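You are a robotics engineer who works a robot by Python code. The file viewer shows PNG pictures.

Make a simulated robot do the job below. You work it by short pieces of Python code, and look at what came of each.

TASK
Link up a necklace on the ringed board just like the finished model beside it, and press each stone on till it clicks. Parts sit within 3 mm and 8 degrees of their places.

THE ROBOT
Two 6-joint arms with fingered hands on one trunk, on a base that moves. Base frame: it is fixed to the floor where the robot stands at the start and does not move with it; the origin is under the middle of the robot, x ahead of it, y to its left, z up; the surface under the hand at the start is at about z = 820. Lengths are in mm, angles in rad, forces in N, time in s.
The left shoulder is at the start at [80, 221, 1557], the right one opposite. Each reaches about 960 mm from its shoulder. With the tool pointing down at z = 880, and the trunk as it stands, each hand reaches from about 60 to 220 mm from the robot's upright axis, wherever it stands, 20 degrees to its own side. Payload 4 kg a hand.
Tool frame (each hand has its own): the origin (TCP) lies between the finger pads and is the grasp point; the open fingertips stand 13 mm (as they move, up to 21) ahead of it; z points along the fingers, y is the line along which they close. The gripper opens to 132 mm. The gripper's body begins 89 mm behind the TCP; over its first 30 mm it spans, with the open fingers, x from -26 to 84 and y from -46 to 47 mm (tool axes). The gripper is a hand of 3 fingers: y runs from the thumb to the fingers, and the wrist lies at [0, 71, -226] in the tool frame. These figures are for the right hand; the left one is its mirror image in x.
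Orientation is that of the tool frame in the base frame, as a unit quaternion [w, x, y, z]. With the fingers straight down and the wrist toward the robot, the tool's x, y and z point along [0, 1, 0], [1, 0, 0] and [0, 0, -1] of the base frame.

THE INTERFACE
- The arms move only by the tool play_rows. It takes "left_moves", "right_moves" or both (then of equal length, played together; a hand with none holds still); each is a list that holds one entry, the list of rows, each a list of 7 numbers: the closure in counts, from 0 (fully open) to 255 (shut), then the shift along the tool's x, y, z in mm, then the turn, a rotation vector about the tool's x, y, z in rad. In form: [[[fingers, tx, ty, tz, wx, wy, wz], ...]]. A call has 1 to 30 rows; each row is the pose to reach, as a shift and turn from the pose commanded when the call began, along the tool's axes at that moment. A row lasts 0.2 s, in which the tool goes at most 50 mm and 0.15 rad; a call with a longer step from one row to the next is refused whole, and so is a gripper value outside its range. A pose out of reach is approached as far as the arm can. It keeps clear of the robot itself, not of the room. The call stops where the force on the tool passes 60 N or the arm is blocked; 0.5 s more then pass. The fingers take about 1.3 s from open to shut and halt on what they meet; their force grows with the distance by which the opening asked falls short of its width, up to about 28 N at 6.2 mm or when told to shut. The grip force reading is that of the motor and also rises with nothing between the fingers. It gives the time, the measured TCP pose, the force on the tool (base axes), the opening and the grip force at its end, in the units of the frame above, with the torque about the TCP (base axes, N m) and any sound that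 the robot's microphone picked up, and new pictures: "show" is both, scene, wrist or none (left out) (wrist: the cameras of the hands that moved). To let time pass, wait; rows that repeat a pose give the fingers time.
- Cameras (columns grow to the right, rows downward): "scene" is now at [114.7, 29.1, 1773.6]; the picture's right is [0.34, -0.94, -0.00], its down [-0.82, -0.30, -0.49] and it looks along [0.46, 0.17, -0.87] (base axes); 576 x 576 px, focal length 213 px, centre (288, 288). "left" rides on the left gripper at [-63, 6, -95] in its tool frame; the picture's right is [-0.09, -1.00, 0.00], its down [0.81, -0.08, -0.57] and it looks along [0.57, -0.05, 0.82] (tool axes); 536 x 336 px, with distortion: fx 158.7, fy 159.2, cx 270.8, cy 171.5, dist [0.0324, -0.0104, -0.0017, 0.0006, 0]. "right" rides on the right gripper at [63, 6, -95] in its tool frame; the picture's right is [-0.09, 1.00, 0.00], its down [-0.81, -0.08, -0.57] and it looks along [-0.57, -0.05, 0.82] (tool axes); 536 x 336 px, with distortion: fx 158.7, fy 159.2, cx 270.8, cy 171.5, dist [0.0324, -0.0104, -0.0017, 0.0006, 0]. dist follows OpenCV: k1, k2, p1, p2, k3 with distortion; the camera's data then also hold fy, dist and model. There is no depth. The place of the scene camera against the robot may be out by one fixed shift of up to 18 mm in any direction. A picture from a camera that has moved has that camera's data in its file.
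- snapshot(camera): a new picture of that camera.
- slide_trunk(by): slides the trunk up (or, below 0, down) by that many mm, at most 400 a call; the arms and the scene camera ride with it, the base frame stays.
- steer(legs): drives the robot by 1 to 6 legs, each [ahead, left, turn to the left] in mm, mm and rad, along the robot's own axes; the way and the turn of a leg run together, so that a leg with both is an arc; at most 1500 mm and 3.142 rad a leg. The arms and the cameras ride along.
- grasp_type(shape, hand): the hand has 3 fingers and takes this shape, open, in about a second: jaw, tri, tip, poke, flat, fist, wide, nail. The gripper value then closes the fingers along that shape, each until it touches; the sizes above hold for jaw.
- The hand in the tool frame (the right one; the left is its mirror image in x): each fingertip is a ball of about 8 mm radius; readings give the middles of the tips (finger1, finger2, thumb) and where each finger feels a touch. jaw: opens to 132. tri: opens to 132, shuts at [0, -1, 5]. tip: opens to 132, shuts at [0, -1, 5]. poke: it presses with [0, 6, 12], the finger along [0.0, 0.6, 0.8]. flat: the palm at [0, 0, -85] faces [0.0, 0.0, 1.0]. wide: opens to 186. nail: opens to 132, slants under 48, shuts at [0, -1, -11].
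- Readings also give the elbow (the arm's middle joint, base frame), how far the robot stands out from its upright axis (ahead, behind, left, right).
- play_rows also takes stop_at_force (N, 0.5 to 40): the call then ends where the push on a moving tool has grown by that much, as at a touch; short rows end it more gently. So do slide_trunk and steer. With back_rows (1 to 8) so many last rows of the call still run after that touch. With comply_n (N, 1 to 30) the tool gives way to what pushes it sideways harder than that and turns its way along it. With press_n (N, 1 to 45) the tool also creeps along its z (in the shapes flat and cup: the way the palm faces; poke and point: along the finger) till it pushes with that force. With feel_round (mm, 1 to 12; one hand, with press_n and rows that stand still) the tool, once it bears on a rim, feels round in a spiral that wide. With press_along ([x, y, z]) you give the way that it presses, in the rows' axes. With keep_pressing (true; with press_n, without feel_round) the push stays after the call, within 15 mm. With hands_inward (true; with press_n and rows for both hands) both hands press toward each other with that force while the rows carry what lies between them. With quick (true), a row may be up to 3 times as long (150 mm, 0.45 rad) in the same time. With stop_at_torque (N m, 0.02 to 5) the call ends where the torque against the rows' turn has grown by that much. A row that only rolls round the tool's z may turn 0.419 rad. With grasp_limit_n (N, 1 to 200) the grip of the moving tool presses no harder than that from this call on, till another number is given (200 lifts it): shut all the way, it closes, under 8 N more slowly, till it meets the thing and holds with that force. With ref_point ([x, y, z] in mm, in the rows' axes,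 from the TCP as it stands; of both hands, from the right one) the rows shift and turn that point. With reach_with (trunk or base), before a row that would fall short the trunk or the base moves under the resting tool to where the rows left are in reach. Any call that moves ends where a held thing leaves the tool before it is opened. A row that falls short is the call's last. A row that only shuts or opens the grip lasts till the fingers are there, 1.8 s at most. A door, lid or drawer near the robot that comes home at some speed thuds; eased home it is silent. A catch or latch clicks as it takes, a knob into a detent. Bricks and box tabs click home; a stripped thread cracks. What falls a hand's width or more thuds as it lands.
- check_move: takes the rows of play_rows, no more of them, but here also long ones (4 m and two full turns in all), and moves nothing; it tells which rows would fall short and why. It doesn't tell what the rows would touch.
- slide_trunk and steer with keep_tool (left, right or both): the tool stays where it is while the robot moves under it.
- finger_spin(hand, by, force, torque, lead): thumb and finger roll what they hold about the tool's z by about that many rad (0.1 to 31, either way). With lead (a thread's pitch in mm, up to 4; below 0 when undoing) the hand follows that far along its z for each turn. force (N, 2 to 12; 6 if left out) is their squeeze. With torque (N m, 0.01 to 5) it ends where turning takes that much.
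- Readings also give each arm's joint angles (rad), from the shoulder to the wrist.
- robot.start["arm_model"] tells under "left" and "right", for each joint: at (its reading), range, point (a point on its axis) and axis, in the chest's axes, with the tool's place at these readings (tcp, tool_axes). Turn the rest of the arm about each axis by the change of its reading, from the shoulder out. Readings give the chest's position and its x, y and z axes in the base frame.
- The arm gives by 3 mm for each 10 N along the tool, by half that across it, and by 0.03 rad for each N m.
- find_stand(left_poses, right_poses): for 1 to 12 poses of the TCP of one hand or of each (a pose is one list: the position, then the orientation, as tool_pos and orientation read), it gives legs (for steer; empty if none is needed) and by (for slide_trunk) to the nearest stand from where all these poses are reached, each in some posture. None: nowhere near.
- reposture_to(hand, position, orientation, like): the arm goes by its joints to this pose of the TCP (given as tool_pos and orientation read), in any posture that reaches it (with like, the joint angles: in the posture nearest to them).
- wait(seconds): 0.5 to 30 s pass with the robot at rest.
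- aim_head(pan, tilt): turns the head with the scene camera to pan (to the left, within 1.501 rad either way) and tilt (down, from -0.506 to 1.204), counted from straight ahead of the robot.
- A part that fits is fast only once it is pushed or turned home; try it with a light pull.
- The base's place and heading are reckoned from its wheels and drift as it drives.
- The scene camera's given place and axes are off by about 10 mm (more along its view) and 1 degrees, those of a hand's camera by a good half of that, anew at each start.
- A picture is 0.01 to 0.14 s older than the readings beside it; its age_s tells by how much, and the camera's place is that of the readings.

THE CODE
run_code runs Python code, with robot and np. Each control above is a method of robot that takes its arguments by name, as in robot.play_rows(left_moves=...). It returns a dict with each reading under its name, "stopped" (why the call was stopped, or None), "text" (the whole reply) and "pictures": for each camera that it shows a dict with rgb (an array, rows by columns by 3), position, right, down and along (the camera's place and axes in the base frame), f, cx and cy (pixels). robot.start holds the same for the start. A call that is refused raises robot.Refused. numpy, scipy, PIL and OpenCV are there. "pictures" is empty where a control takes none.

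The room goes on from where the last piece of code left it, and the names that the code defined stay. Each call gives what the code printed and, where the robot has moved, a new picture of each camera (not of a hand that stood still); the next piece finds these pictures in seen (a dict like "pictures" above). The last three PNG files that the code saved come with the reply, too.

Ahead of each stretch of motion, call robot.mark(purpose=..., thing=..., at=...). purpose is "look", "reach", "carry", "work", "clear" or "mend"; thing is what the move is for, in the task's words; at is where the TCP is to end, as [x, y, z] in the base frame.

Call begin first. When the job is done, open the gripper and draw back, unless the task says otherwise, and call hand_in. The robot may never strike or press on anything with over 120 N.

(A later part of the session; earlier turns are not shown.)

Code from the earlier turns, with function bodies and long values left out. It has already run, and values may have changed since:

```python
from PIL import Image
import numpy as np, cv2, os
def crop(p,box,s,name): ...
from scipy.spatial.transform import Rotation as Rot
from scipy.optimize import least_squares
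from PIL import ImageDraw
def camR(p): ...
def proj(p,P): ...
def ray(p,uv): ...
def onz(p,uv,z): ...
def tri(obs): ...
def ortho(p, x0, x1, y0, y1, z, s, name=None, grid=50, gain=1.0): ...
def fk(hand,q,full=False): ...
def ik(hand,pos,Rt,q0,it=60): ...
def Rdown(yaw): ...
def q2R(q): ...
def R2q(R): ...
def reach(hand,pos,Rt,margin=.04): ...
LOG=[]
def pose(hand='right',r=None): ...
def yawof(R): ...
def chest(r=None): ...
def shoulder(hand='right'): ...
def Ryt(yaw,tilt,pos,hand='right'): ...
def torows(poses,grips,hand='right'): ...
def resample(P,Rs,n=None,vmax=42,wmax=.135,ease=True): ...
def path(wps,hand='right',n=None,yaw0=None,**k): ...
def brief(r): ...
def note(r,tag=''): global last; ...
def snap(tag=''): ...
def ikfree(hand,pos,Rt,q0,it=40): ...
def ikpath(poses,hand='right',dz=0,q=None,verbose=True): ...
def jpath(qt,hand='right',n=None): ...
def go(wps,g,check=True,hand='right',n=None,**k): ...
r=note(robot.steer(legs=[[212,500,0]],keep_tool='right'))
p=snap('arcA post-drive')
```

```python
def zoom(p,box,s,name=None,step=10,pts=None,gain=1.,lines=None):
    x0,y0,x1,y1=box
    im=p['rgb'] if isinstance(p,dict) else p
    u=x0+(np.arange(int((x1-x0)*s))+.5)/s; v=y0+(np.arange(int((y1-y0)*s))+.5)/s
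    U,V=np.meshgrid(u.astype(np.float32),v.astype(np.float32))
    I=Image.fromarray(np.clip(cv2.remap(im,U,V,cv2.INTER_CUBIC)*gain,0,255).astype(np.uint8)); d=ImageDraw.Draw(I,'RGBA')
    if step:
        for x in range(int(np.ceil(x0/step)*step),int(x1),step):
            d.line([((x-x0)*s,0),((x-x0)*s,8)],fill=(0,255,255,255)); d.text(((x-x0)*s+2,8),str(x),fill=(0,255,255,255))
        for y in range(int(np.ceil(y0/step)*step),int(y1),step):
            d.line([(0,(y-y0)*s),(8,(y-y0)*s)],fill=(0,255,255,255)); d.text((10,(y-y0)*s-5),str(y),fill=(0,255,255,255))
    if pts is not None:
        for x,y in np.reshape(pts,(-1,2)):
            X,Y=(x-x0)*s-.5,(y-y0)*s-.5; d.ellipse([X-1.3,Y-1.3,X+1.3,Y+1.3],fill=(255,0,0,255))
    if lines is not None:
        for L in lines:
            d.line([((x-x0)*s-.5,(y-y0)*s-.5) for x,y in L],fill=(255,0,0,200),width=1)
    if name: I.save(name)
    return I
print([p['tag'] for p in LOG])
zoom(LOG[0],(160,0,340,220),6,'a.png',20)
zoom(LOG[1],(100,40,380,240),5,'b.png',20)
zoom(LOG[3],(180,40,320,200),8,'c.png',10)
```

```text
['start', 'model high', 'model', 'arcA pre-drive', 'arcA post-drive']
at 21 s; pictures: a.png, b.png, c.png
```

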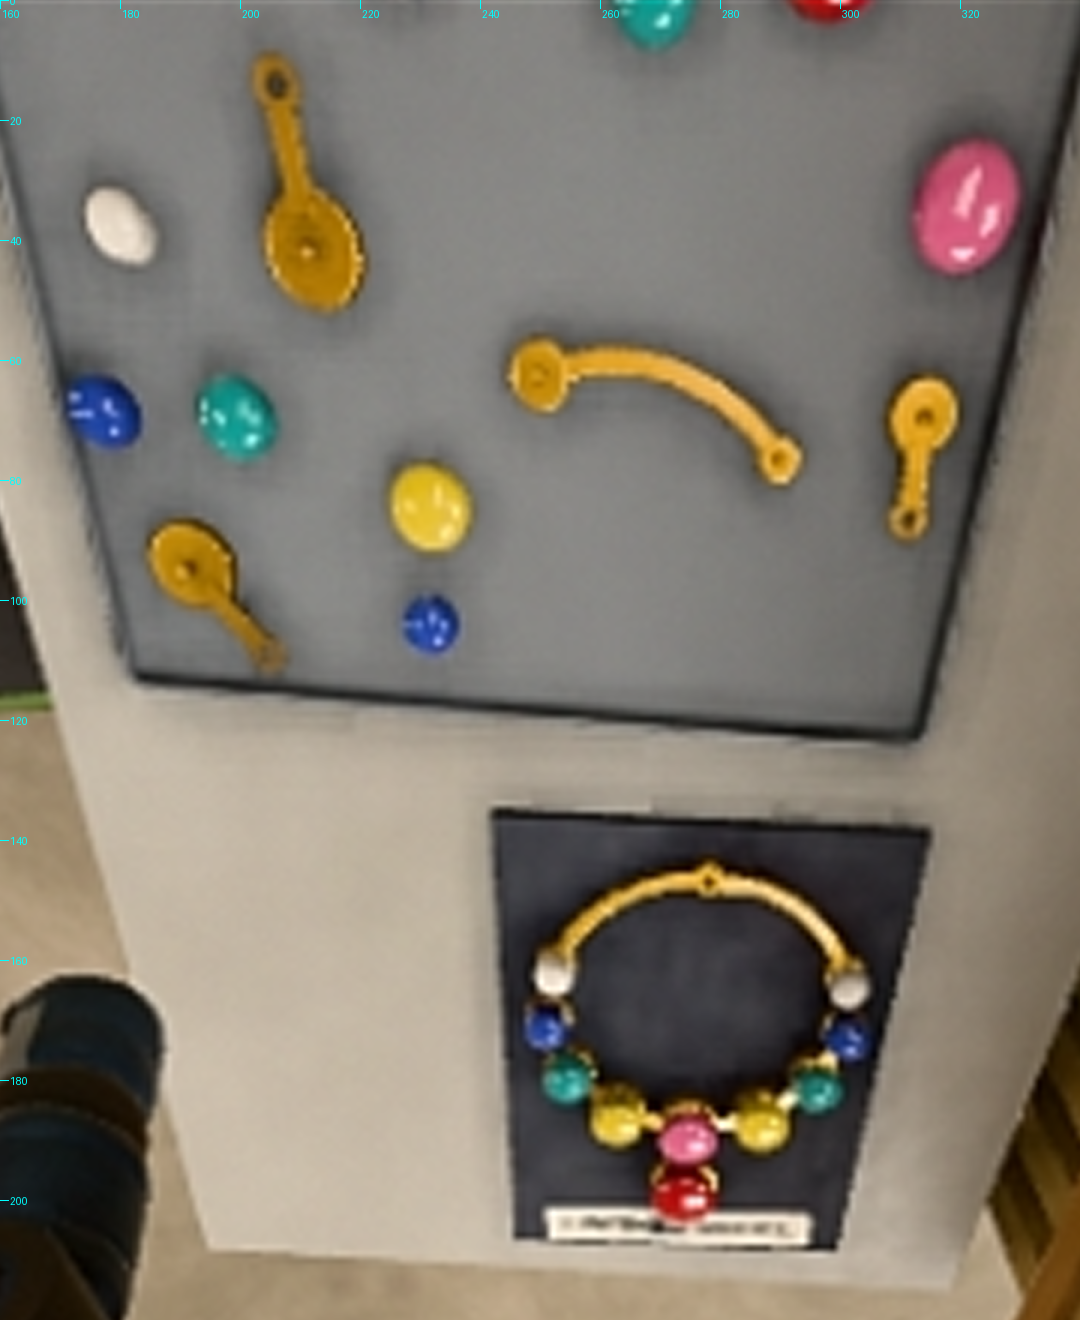

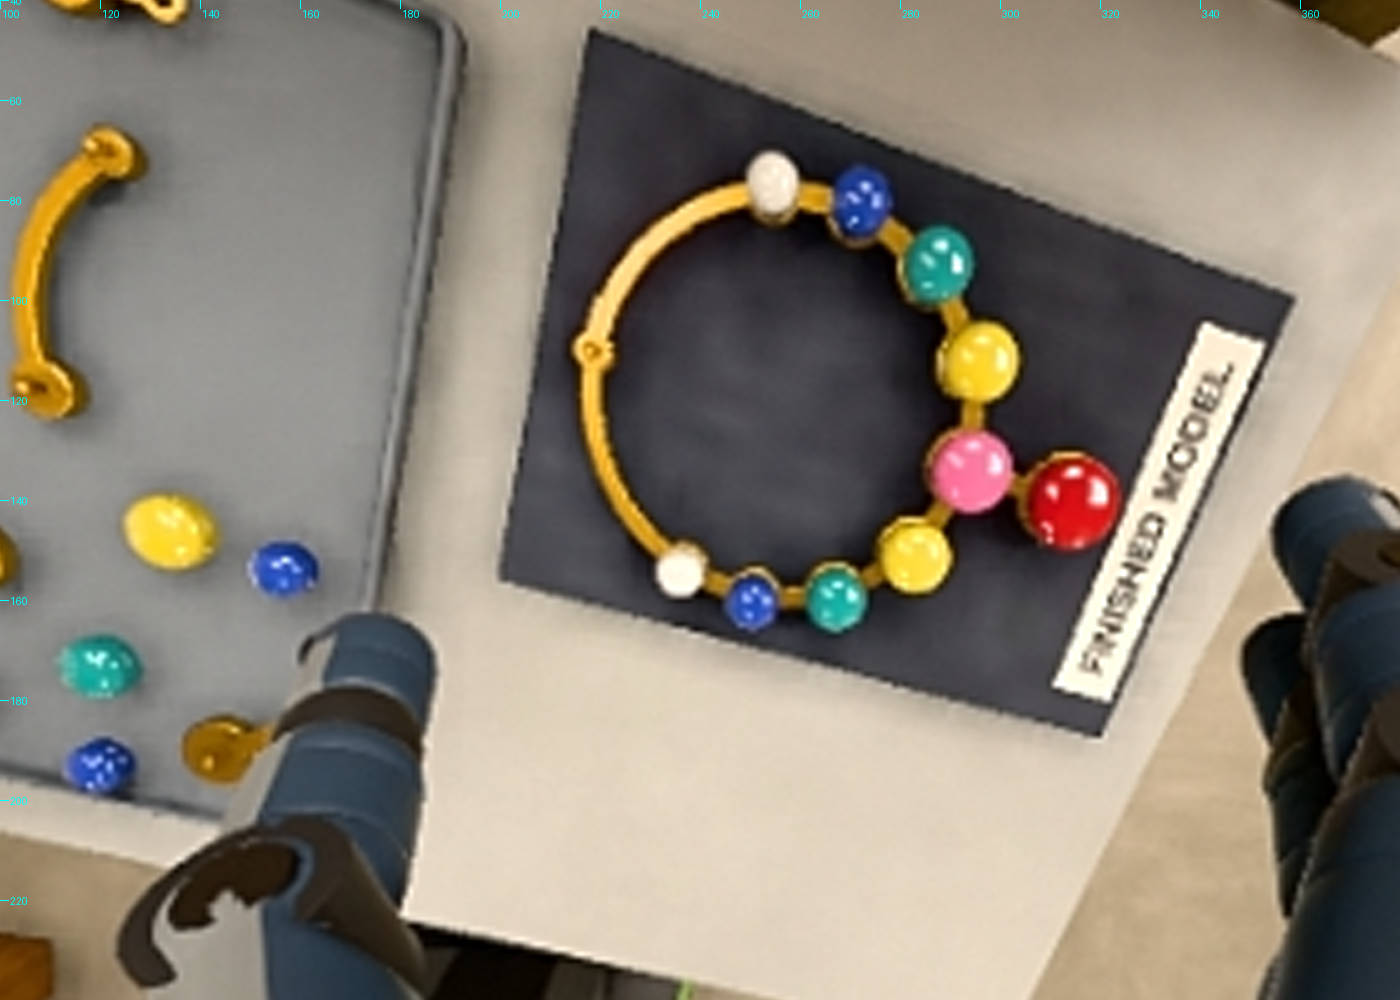

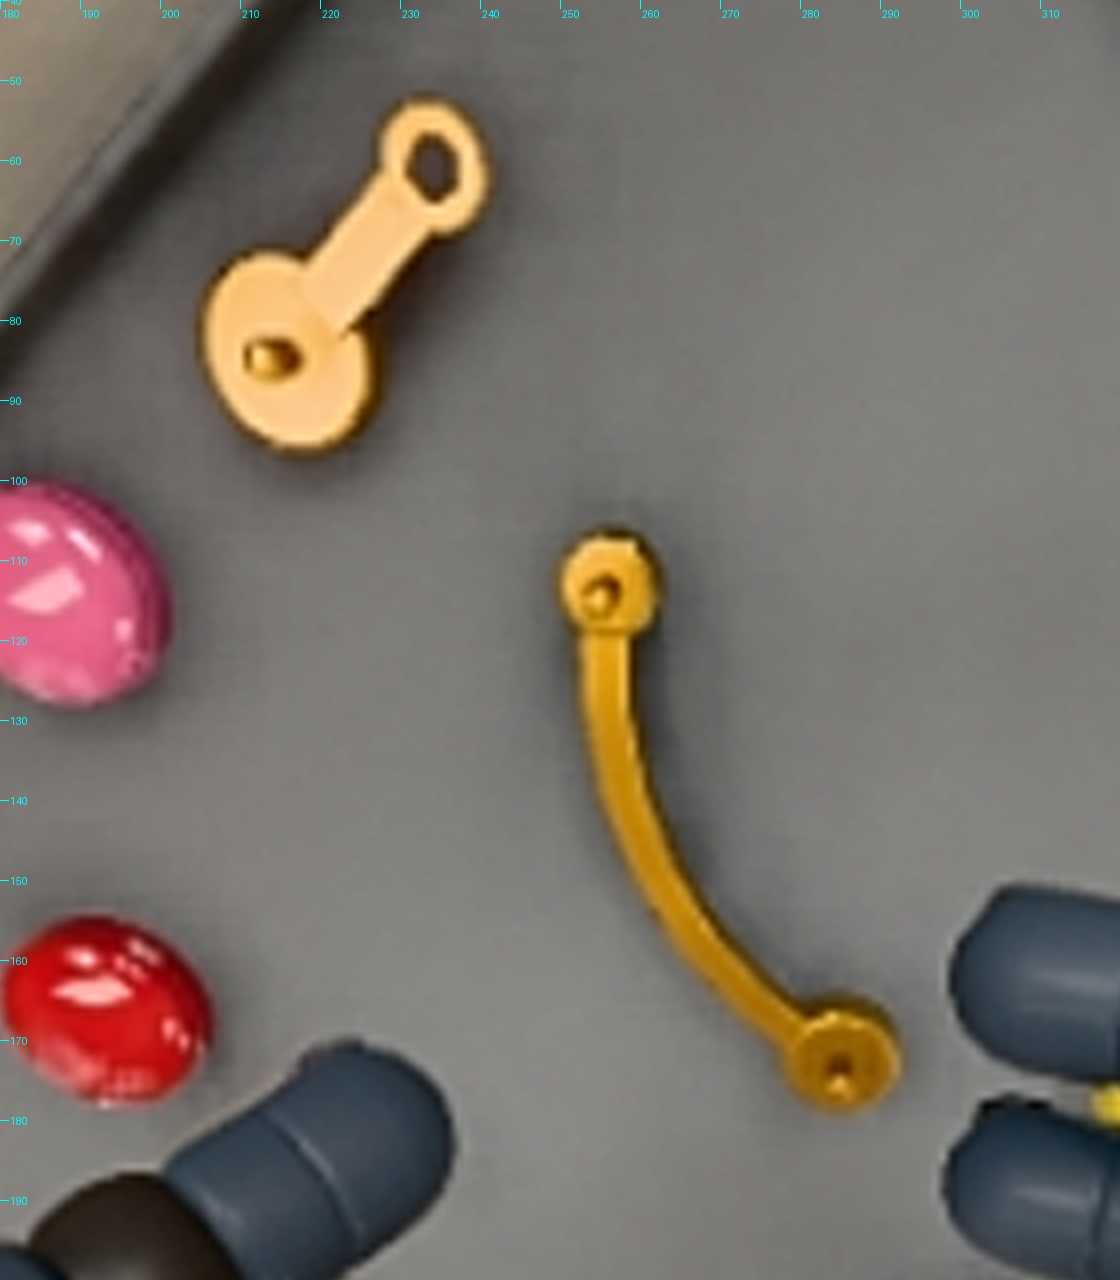

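```python
def sheet(ims,name,cols=3):
    w=max(i.width for i in ims);h=max(i.height for i in ims); rows=(len(ims)+cols-1)//cols
    S_=Image.new('RGB',(w*min(cols,len(ims)),h*rows))
    for k,i in enumerate(ims): S_.paste(i,((k%cols)*w,(k//cols)*h))
    S_.save(name)
zoom(LOG[4],(385,0,536,70),9,'a.png',gain=1.2)
sheet([zoom(LOG[4],(100,95,220,225),6,gain=1.2),zoom(LOG[4],(235,170,355,280),6,gain=1.2)],'b.png')
sheet([zoom(LOG[2],(20,145,110,255),7,gain=1.2),zoom(LOG[2],(0,15,60,135),6.4,gain=1.2)],'c.png')
```

```text
at 21 s; pictures: a.png, b.png, c.png
```

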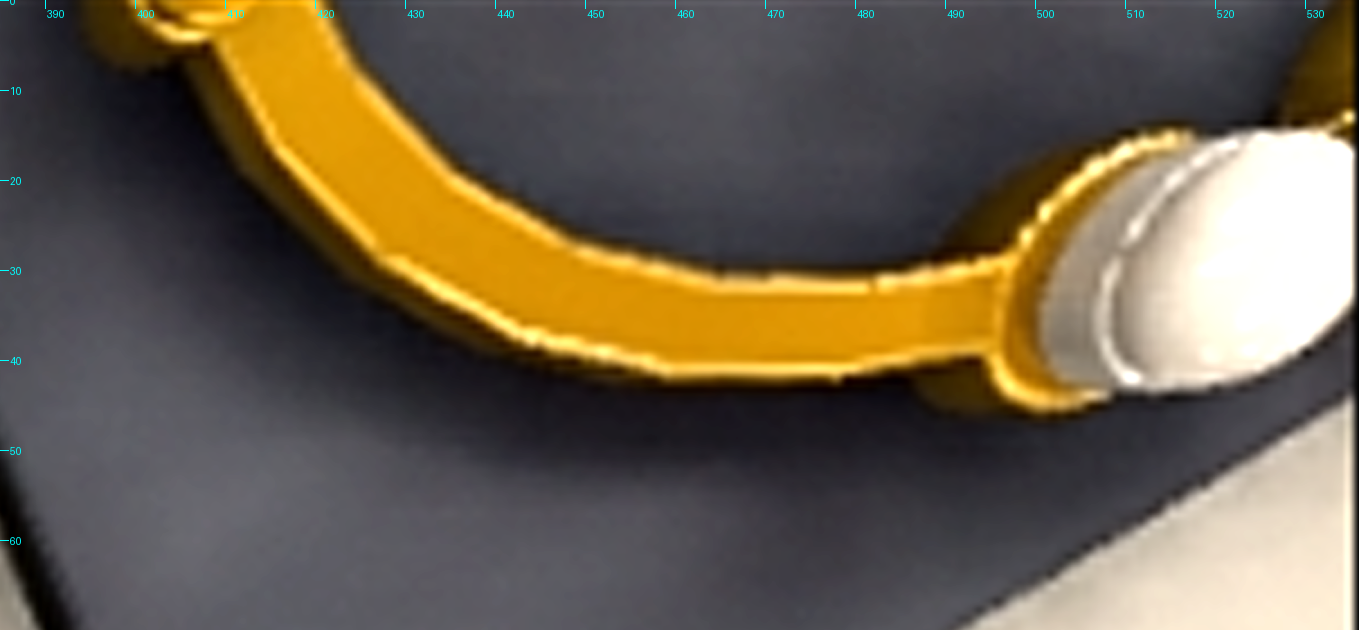

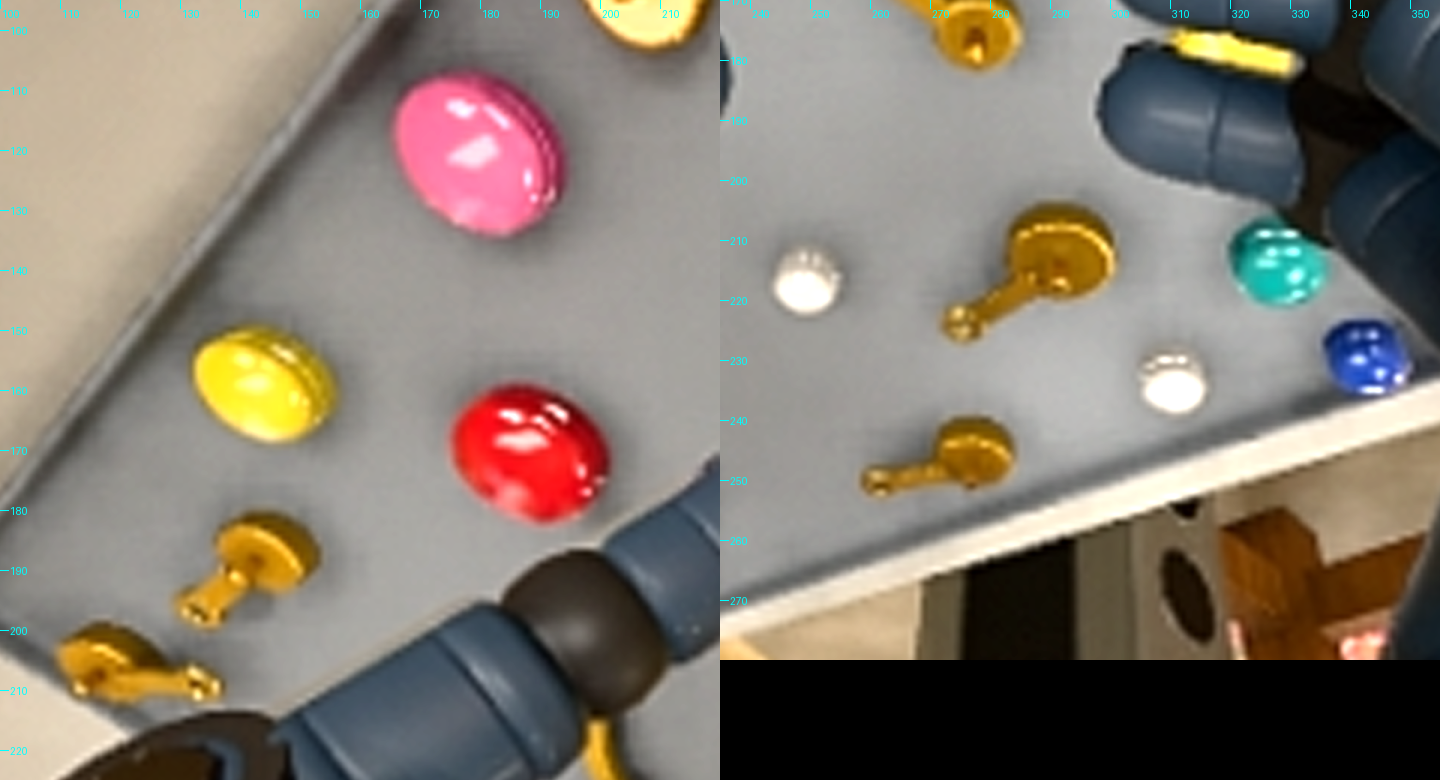

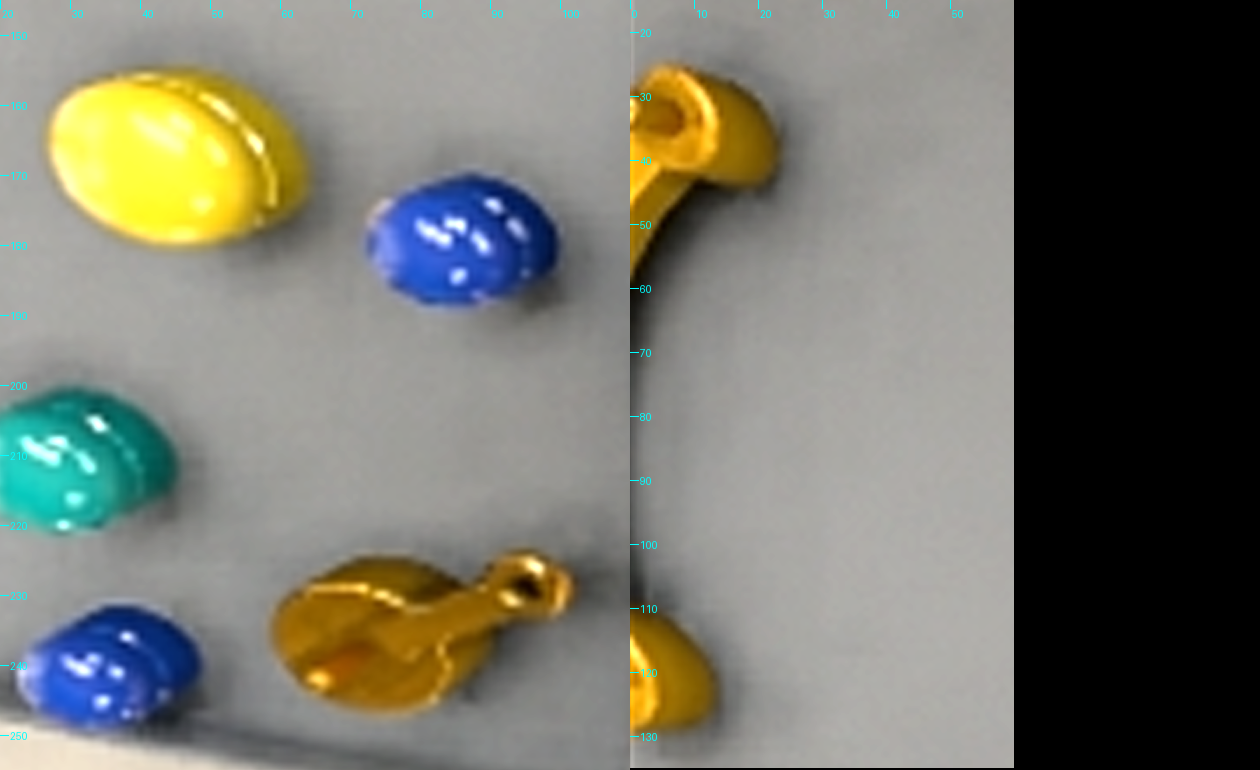

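```python
src='''
import numpy as np, cv2
HUE={'gold':(1,.25,-1.25),'yellow':(.6,.5,-1.1),'red':(1,-.5,-.5),'pink':(1,-.8,-.2),'blue':(-.6,-.4,1),'teal':(-1,.55,.45)}
def chroma(rgb,kind):
    f=rgb.astype(np.float32)
    if kind=='white': return f.mean(2)
    return f@np.array(HUE[kind],np.float32)
def contour_pts(rgb,kind,box,seed=None,thr=28,up=4,minarea=12):
    x0,y0,x1,y1=[int(round(v)) for v in box]; H,W=rgb.shape[:2]
    x0=max(x0,0);y0=max(y0,0);x1=min(x1,W);y1=min(y1,H)
    if x1-x0<4 or y1-y0<4: return np.zeros((0,2))
    C=chroma(rgb[y0:y1,x0:x1],kind)
    bg=np.median(np.r_[C[0],C[-1],C[:,0],C[:,-1]])
    C=C-bg
    U=cv2.resize(C,None,fx=up,fy=up,interpolation=cv2.INTER_CUBIC)
    k=cv2.getStructuringElement(cv2.MORPH_ELLIPSE,(int(3.2*up)|1,)*2)
    M=cv2.dilate(U,k)
    A=U-np.maximum(.5*M,thr*.6)
    m=((A>0)|(U>2.2*thr+.0*M)&(U>.5*M)).astype(np.uint8)
    low=(U>thr).astype(np.uint8); m=m|cv2.erode(low,k)
    cs,hi=cv2.findContours(m,cv2.RETR_CCOMP,cv2.CHAIN_APPROX_NONE)
    gy,gx=np.gradient(A); out=[]
    for c in cs:
        if len(c)<minarea: continue
        c=c[::up,0]; i,j=c[:,1],c[:,0]
        g=np.stack([gx[i,j],gy[i,j]],1); st=-A[i,j,None]*g/((g*g).sum(1,keepdims=True)+1e-6)
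        st=np.clip(st,-1,1); q=(c+st+.5)/up-.5
        ok=(j>up)&(i>up)&(j<U.shape[1]-up-1)&(i<U.shape[0]-up-1)
        out.append(q[ok]+[x0,y0])
    return np.vstack(out) if out else np.zeros((0,2))
def seg(o,d,z0,z1):
    # o,d: rays in the part's frame -> xy at two heights
    a=o[:,:2]+d[:,:2]*((z0-o[:,2])/d[:,2])[:,None]; b=o[:,:2]+d[:,:2]*((z1-o[:,2])/d[:,2])[:,None]; return a,b
def dcyl(o,d,c,r,z0,z1):
    a,b=seg(o,d,z0,z1); v=b-a; t=np.clip(((c-a)*v).sum(1)/((v*v).sum(1)+1e-9),0,1)
    return np.linalg.norm(a+v*t[:,None]-c,axis=1)-r
def dhole(o,d,c,r,z0,z1):
    a,b=seg(o,d,z0,z1); return r-np.maximum(np.linalg.norm(a-c,axis=1),np.linalg.norm(b-c,axis=1))
TT=np.linspace(0,1,7)[:,None,None]
def dbox(o,d,ang,x0,x1,w,z0,z1,c=(0,0)):
    a,b=seg(o,d,z0,z1); P=a+(b-a)*TT-np.array(c); u=P@[np.cos(ang),np.sin(ang)]; v=P@[-np.sin(ang),np.cos(ang)]
    return np.maximum(np.abs(v)-w/2,np.abs(u-(x0+x1)/2)-(x1-x0)/2).min(0)
def ddome(o,d,c,r,z0,h):
    s=np.array([1,1,r/h]); oo=(o-[c[0],c[1],z0])*s; dd=d*s; dd=dd/np.linalg.norm(dd,axis=1,keepdims=True)
    t=-(oo*dd).sum(1); P=oo+dd*t[:,None]; e=(np.linalg.norm(P,axis=1)-r)
    a,_=seg(o,d,z0,z0); e2=np.linalg.norm(a-c,axis=1)-r
    return np.where(P[:,2]>=0,e/np.abs(dd[:,2])**.5,e2)
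Z=np.zeros(2)
def dpin(o,d,c,S,top): return np.minimum(dcyl(o,d,c,S['rp'],1,top-S['rp']),ddome(o,d,c,S['rp'],top-S['rp'],S['rp']))
def deye(o,d,ang,L,S,x0=5):
    c=L*np.array([np.cos(ang),np.sin(ang)]); z0,z1=S['za'],S['za']+S['ta']
    e=np.minimum(dcyl(o,d,c,S['ro'],z0,z1),dbox(o,d,ang,x0,L,S['wa'],z0,z1))
    return np.maximum(e,dhole(o,d,c,S['ri'],z0,z1))
def darc(o,d,L,sag,S,side,t0,t1):
    R=(L*L/4+sag*sag)/(2*sag); c=np.array([L/2,side*(sag-R)]); h=np.arcsin(L/2/R)
    a,b=seg(o,d,S['zb0'],S['zb1']); P=a+(b-a)*TT-c
    th=np.arctan2(P[...,0],side*P[...,1])
    lo,hi=-h+t0/R,h-t1/R
    return np.maximum(np.abs(np.linalg.norm(P,axis=-1)-R)-S['wb']/2,(np.abs(th-(lo+hi)/2)-(hi-lo)/2)*R).min(0)
def shape_d(typ,o,d,S):
    """horizontal distance of rays from the part's outline (<0 inside)"""
    if typ.startswith('s_'):
        k=typ[2:]; R=S['R'+k]
        return np.minimum(dcyl(o,d,Z,R,0,S['hs']),ddome(o,d,Z,R,S['hs']+S['gs'],S['D'+k]))
    Hd=S['Hd']
    if typ in('arcA','arcB'):
        L=S['Larc']; e=np.array([L,0.]); side=1 if typ=='arcA' else -1
        r=np.minimum(dcyl(o,d,Z,S['dwhite'],0,Hd),dpin(o,d,Z,S,S['Hp']))
        if typ=='arcA':
            r=np.minimum(r,darc(o,d,L,S['sag'],S,side,0,0))
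            return np.minimum(r,np.minimum(dcyl(o,d,e,S['dknob'],0,Hd),dpin(o,d,e,S,S['Hk'])))
        r=np.minimum(r,darc(o,d,L,S['sag'],S,side,0,S['cut']))
        R=(L*L/4+S['sag']**2)/(2*S['sag']); an=np.arcsin(L/2/R)-S['cut']/R*.6
        z0,z1=S['za'],S['za']+S['ta']
        y=np.minimum(dcyl(o,d,e,S['ro'],z0,z1),dbox(o,d,an,-S['cut']-5,0,S['wa'],z0,z1,c=e))
        return np.minimum(r,np.maximum(y,dhole(o,d,e,S['ri'],z0,z1)))
    k=typ[2:]
    r=np.minimum(dcyl(o,d,Z,S['d'+k],0,Hd),dpin(o,d,Z,S,S['Hp']))
    if k=='pink':
        return np.minimum(r,np.minimum(deye(o,d,S['apink'],S['Lpink'],S),deye(o,d,-S['apink'],S['Lpink'],S)))
    return np.minimum(r,deye(o,d,0,S['L'+k],S))
'''
open('vis.py','w').write(src); exec(src)
SH=dict(Hd=8.,Hp=17.,Hk=15.,rp=2.,za=8.,ta=2.5,wa=7.5,ro=6.2,ri=3.,Larc=87.,sag=13.,wb=7.,zb0=0.,zb1=7.,cut=12.,dwhite=9.5,dknob=7.,
 dblue=11.,dteal=12.7,dyellow=14.5,dpink=16.,dred=18.,Lblue=31.,Lteal=33.5,Lyellow=37.,Lpink=40.,Lred=45.,apink=1.3,
 hs=7.,gs=0.,Rwhite=8.,Rblue=9.7,Rteal=11.3,Ryellow=13.,Rpink=14.5,Rred=16.5,Dwhite=8.,Dblue=9.,Dteal=9.,Dyellow=10.,Dpink=10.,Dred=11.)
# rough point fit first
def zp(box0,s,x,y): return (box0[0]+x/s,box0[1]+y/s)
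A0=lambda x,y:(LOG[0],zp((160,0),6,x,y)); A1=lambda x,y:(LOG[1],zp((100,40),5,x,y)); A3=lambda x,y:(LOG[3],zp((180,40),8,x,y)); A2=lambda x,y:(LOG[2],zp((100,0),4,x,y))
for n,obs in dict(MB1=[A0(494,815),A1(500,579)],MB2=[A0(931,831),A1(592,30)],MB3=[A0(838,1249),A1(1296,299),A2(1327,347)],clasp=[A0(710,880),A1(592,350),A2(352,421)],
   L3eye=[A0(909,520),A3(433,166)],L3disc=[A0(924,416),A3(288,350)],knob=[A0(779,459),A1(107,152),A3(609,587)],disc=[A0(541,376),A1(42,390),A3(842,1062)]).items():
    print(n,*tri(obs))
```

```text
MB1 [ 599.34 -144.37  834.8 ] [array([ 1.1, -0.3]), array([-0.1,  1.4])]
MB2 [ 787.8  -170.59  834.4 ] [array([1.1, 0.1]), array([-0.1,  2.2])]
MB3 [ 750.73 -432.65  835.22] [array([ 1. , -0.1]), array([-1.1,  1.4]), array([1.4, 1.1])]
clasp [ 691.1  -179.92  842.12] [array([ 1.3, -0.3]), array([1.5, 1.8]), array([-2.7,  0.7])]
L3eye [763.11 -43.8  868.98] [array([0.9, 0.1]), array([1.7, 2.1])]
L3disc [768.69 -16.51 856.6 ] [array([0.9, 0. ]), array([1.6, 1.6])]
knob [725.36 -22.58 842.9 ] [array([ 1.9, -1.4]), array([-1.3,  0.6]), array([ 4.2, -0.9])]
disc [648.15   8.86 838.99] [array([ 2. , -2.2]), array([-0.3, -0. ]), array([4.2, 0.7])]
at 21 s; pictures: none, as the robot has not moved
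```

```python
from scipy.sparse import lil_matrix
# nominal mount (mean of the given data)
Rn=camR(dict(right=[-.0936,.9956,0.0],down=[-.8141,-.0763,-.5756],along=[-.5731,-.0542,.8177])); tn=np.array([63.,5.5,-95.5])
CAL=np.zeros(6)   # shift in tool axes (mm), turn in camera axes (rad)
DRV=np.zeros(3)   # pre-drive frame -> present frame
def cam(p,cal=None,drv=None,dp=None):
    cal=CAL if cal is None else cal; drv=DRV if drv is None else drv
    Rc=camR(p); Rt=Rc.T@Rn                       # tool axes in base
    pos=np.array(p['position'])+Rt@cal[:3]; R=Rot.from_rotvec(cal[3:]).as_matrix()@Rc
    if dp is not None: pos=pos+dp[:3]; R=R@Rot.from_rotvec(dp[3:]).as_matrix()
    if p.get('pre'):
        Q=Rot.from_rotvec([0,0,drv[2]]).as_matrix(); c0=np.array([700,0,0.])
        pos=Q@(pos-c0)+c0+[drv[0],drv[1],0]; R=R@Q.T
    q=dict(p); q.update(position=pos,right=R[0],down=R[1],along=R[2]); return q
for p in LOG[:4]: p['pre']=True
A4=lambda x,y:(LOG[4],(x/2.6,y/2.6)); A3f=lambda x,y:(LOG[3],(x/2.6,y/2.6))
PTS=dict(MB1=[A0(494,815),A1(500,579),A3f(1108,292),A4(1075,299)],MB2=[A0(931,831),A1(592,30)],MB3=[A0(838,1249),A1(1296,299),A2(1327,347)],MB4=[A0(515,1240),A1(1100,737)],clasp=[A0(710,880),A1(592,350),A2(352,421)],
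   L3eye=[A0(909,520),A3(433,166),A4(580,180)],L3disc=[A0(924,416),A3(288,350),A4(538,238)],knob=[A0(779,459),A1(107,152),A3(609,587),A4(643,309)],disc=[A0(541,376),A1(42,390),A3(842,1062),A4(723,456)],
   L4eye=[A0(276,84),A3f(729,580),A4(716,583)],L5eye=[A0(268,654),(LOG[2],(20+528/7,145+585/7))],red=[A0(685,1197),A1(1073,502)])
names=list(PTS); X0=np.array([tri(PTS[n])[0] for n in names])
def res(x):
    out=[x[:3]/5,x[3:6]/.012,x[6:8]/15,x[8:9]/.03]
    for i,n in enumerate(names):
        for p,uv in PTS[n]: out.append((proj(cam(p,x[:6],x[6:9]),x[9+3*i:12+3*i])-uv)/.4)
    return np.concatenate(out)
s=least_squares(res,np.r_[np.zeros(9),X0.ravel()],loss='soft_l1',x_scale=np.r_[1,1,1,.003,.003,.003,1,1,.003,np.ones(X0.size)])
print(s.x[:3],s.x[3:6].round(4).tolist(),s.x[6:9]); print(dict(zip(names,s.x[9:].reshape(-1,3)))); print(s.fun[9:]*.4)
print(np.sqrt(np.diag(np.linalg.inv(s.jac.T@s.jac)))[:9].round(4).tolist())
CAL=s.x[:6].copy();DRV=s.x[6:9].copy()
c=cam(LOG[4]); tp,tR=LOG[4]['tp'],LOG[4]['tR']
def ball(c,P,r):
    d=P-c['position'];n=np.linalg.norm(d);d=d/n;a=np.cross(d,[0,0,1]);a/=np.linalg.norm(a);b=np.cross(d,a);t=np.linspace(0,2*np.pi,40)[:,None]
    return proj(c,P+r*(np.cos(t)*a+np.sin(t)*b))
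zoom(LOG[4],(190,130,350,220),8,'a.png',lines=[ball(c,tp+tR@t,8) for t in LOG[4]['tips']],gain=1.3)
```

```text
[ 8.02  0.1  -0.57] [0.0088, -0.0246, 0.0085] [-5.08 -3.38 -0.01]
{'MB1': array([ 596.31, -149.97,  825.32]), 'MB2': array([ 791.54, -175.71,  822.18]), 'MB3': array([ 755.06, -450.52,  826.88]), 'MB4': array([ 557.15, -425.68,  822.5 ]), 'clasp': array([ 690.17, -184.26,  834.91]), 'L3eye': array([770.27, -47.53, 833.6 ]), 'L3disc': array([774.1 , -16.79, 828.09]), 'knob': array([724.09, -25.03, 829.22]), 'disc': array([643.54,   6.23, 828.41]), 'L4eye': array([578.2 ,  80.61, 833.01]), 'L5eye': array([523.33, -73.02, 831.05]), 'red': array([ 665.48, -374.92,  845.58])}
[-0.04  0.29  0.02 -0.08 -0.19 -0.12  0.13  0.18 -0.11 -0.01  0.02 -0.06 -0.01  0.43 -0.01 -0.43 -0.06  0.14  0.22 -0.1   0.    0.15 -0.06 -0.09  0.35  0.36
 -0.11 -0.17 -0.16 -0.04  0.07  0.05 -0.12 -0.09 -0.32 -0.02  0.02  0.17 -0.13 -0.27  0.01  0.07  0.11 -0.    0.13  0.02 -0.27  0.07  0.02 -0.17 -0.06 -0.15
  0.06 -0.32  0.22  0.24  0.05 -0.03 -0.15 -0.46  0.23  0.53  0.41 -0.25  0.05  0.21  0.18 -0.03 -0.01  0.1 ]
[1.2374, 1.2082, 4.484, 0.0037, 0.0036, 0.0053, 0.293, 0.2961, 0.0029]
at 21 s; pictures: a.png
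```

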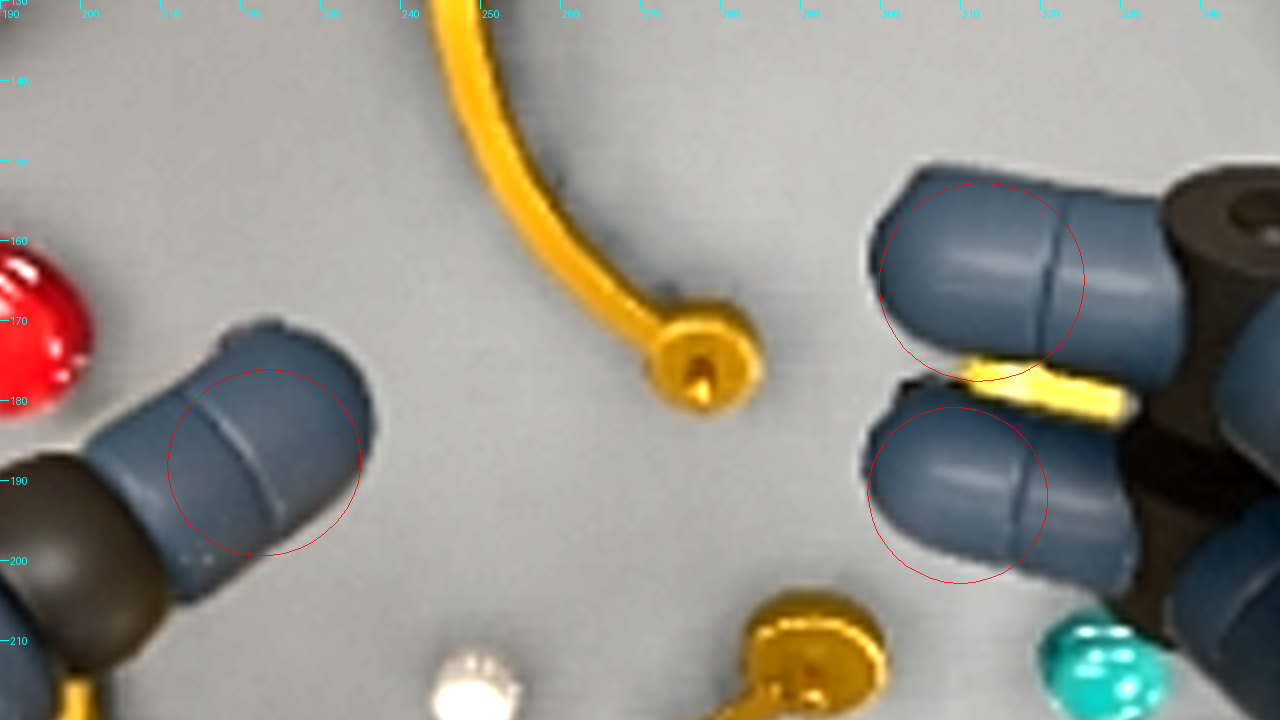

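```python
CAL[2]=-3.5
ZT=823.
def rough(px,py,z,img=4,s=2.6): return onz(cam(LOG[img]),(px/s,py/s),z)[:2]
def linit(d,e,typ,img=4):
    a=rough(*d,ZT+8,img);b=rough(*e,ZT+10,img); return dict(typ=typ,x=a[0],y=a[1],a=np.arctan2(*(b-a)[::-1]),z='T')
def sinit(d,typ,img=4,s=2.6):
    a=rough(*d,ZT+8,img,s); return dict(typ=typ,x=a[0],y=a[1],a=0.,z='T')
OBJ=dict(arcA=linit((723,456),(643,309),'arcA'),L3=linit((538,238),(580,180),'l_blue'),L2=linit((374,493),(348,511),'l_blue'),L1=linit((306,538),(347,543),'l_teal'),
 L4=linit((759,556),(716,583),'l_yellow'),L6=linit((721,642),(680,651),'l_teal'),pend=linit((576,664),(587,692),'l_red'),
 pink=sinit((468,314),'s_pink'),red=sinit((490,443),'s_red'),yel1=sinit((375,414),'s_yellow'),teal2=sinit((853,556),'s_teal'),blue2=sinit((892,597),'s_blue'),
 white1=sinit((649,564),'s_white'),white2=sinit((808,608),'s_white'),
 yel2=sinit((231.7,84.5),'s_yellow',0,1),blue1=sinit((231.8,104),'s_blue',0,1))
a=onz(cam(LOG[0]),(192,93.7),ZT+8);b=onz(cam(LOG[0]),(204.7,109),ZT+10); OBJ['L5']=dict(typ='l_yellow',x=a[0],y=a[1],a=np.arctan2(*(b-a)[1::-1]),z='T')
OBJ['teal1']=dict(typ='s_teal',x=689.,y=103.,a=0.,z='T')
OBJ['arcB']=dict(typ='arcB',x=692.,y=167.,a=np.radians(138),z='T')
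OBJ['cen']=dict(typ='l_pink',x=690.,y=293.,a=np.radians(-93),z='T')
for k,o in OBJ.items(): print(k,o['typ'],round(o['x'],1),round(o['y'],1),round(np.degrees(o['a'])))
def frame(o,zt=None):
    z=o['z'] if not isinstance(o['z'],str) else (ZT if zt is None else zt)
    R=Rot.from_rotvec([0,0,o['a']]).as_matrix()
    if 'tx' in o: R=Rot.from_rotvec([o['tx'],o['ty'],0]).as_matrix()@R
    return np.array([o['x'],o['y'],z]),R
def sil(c,o,uv,S=None,zt=None,d=None):
    t,R=frame(o,zt); d=ray(c,uv) if d is None else d
    oo=np.broadcast_to((c['position']-t)@R,d.shape); rng=np.linalg.norm(c['position']-t)
    return shape_d(o['typ'],oo,d@R,S or SH)*c['f']/rng
def kindof(o): return o['typ'][2:] if o['typ'][0]=='s' else 'gold'
def bbox(c,o,m=5):
    t,R=frame(o); k=o['typ']
    if k[0]=='s': r=SH['R'+k[2:]]+1; ex=(-r,r,-r,r)
    elif k[0]=='a': ex=(-11,96,-11,19) if k=='arcA' else (-11,96,-19,11)
    elif k=='l_pink': ex=(-17,19,-46,46)
    else: r=SH['d'+k[2:]]+1; ex=(-r,SH['L'+k[2:]]+8,-r,r)
    P=np.array([[x,y,z] for x in ex[:2] for y in ex[2:] for z in (0,18)])@R.T+t
    if ((P-c['position'])@c['along']).min()<10: return None
    uv=proj(c,P); return (*(uv.min(0)-m),*(uv.max(0)+m))
def fingerish(rgb):
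    f=cv2.GaussianBlur(rgb.astype(np.float32),(0,0),.6); r,g,b=f[...,0],f[...,1],f[...,2]; L=f.mean(2)
    m=((b-r>9)&(b-r<60)&(g>r+3)&(L<135))|((L<58)&(r-b<30))
    m=cv2.morphologyEx(m.astype(np.uint8),cv2.MORPH_OPEN,np.ones((3,3),np.uint8))
    n,lab,st,_=cv2.connectedComponentsWithStats(m); m=np.isin(lab,[i for i in range(1,n) if st[i,4]>250])
    return cv2.dilate(m.astype(np.uint8),np.ones((5,5),np.uint8))>0
def edges(p,c,o,gate=3.,fmask=True):
    b=bbox(c,o)
    if b is None: return np.zeros((0,2))
    uv=contour_pts(p['rgb'],kindof(o),b,thr=22 if kindof(o)=='white' else 30)
    if len(uv)==0: return uv
    if fmask:
        if 'fm' not in p: p['fm']=fingerish(p['rgb'])
        uv=uv[~p['fm'][np.round(uv[:,1]).astype(int),np.round(uv[:,0]).astype(int)]]
    if len(uv)==0: return uv
    return uv[np.abs(sil(c,o,uv))<gate]
def outline(c,o,box,s=4):
    x0,y0,x1,y1=box; u=x0+np.arange(int((x1-x0)*s))/s; v=y0+np.arange(int((y1-y0)*s))/s
    U,V=np.meshgrid(u,v); D=sil(c,o,np.stack([U.ravel(),V.ravel()],1)).reshape(U.shape)
    cs,_=cv2.findContours((D<.12).astype(np.uint8),cv2.RETR_LIST,cv2.CHAIN_APPROX_NONE)
    return [np.r_[k[:,0],k[:1,0]]/s+[x0,y0] for k in cs if len(k)>4]
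def showfit(p,names,box,s,name=None,c=None,pts=True,gain=1.2,objs=None):
    c=c or cam(p,dp=p.get('dp')); L=[];P=[np.zeros((0,2))]
    for n in names:
        o=(objs or OBJ)[n] if isinstance(n,str) else n; b=bbox(c,o,2)
        if b is None: continue
        b=(max(b[0],box[0]),max(b[1],box[1]),min(b[2],box[2]),min(b[3],box[3]))
        if b[2]-b[0]<2 or b[3]-b[1]<2: continue
        L+=outline(c,o,b)
        if pts: P.append(edges(p,c,o))
    return zoom(p,box,s,name,lines=L,pts=np.vstack(P) if pts else None,gain=gain)
showfit(LOG[4],OBJ,(100,50,360,280),5,'a.png')
showfit(LOG[1],OBJ,(0,0,200,210),5,'b.png')
```

```text
arcA arcA 643.6 6.2 -22
L3 l_blue 773.5 -16.8 -95
L2 l_blue 778.0 187.1 76
L1 l_teal 799.8 269.3 -137
L4 l_yellow 574.8 44.9 87
L6 l_teal 526.8 130.3 66
pend l_red 583.6 249.4 138
pink s_pink 782.2 35.2 0
red s_red 741.5 95.4 0
yel1 s_yellow 797.2 125.9 0
teal2 s_teal 537.0 1.9 0
blue2 s_blue 490.8 6.5 0
white1 s_white 617.8 104.9 0
white2 s_white 516.1 54.7 0
yel2 s_yellow 596.8 -29.1 0
blue1 s_blue 587.7 -68.3 0
L5 l_yellow 503.7 -40.0 -62
teal1 s_teal 689.0 103.0 0
arcB arcB 692.0 167.0 138
cen l_pink 690.0 293.0 -93
at 21 s; pictures: a.png, b.png
```

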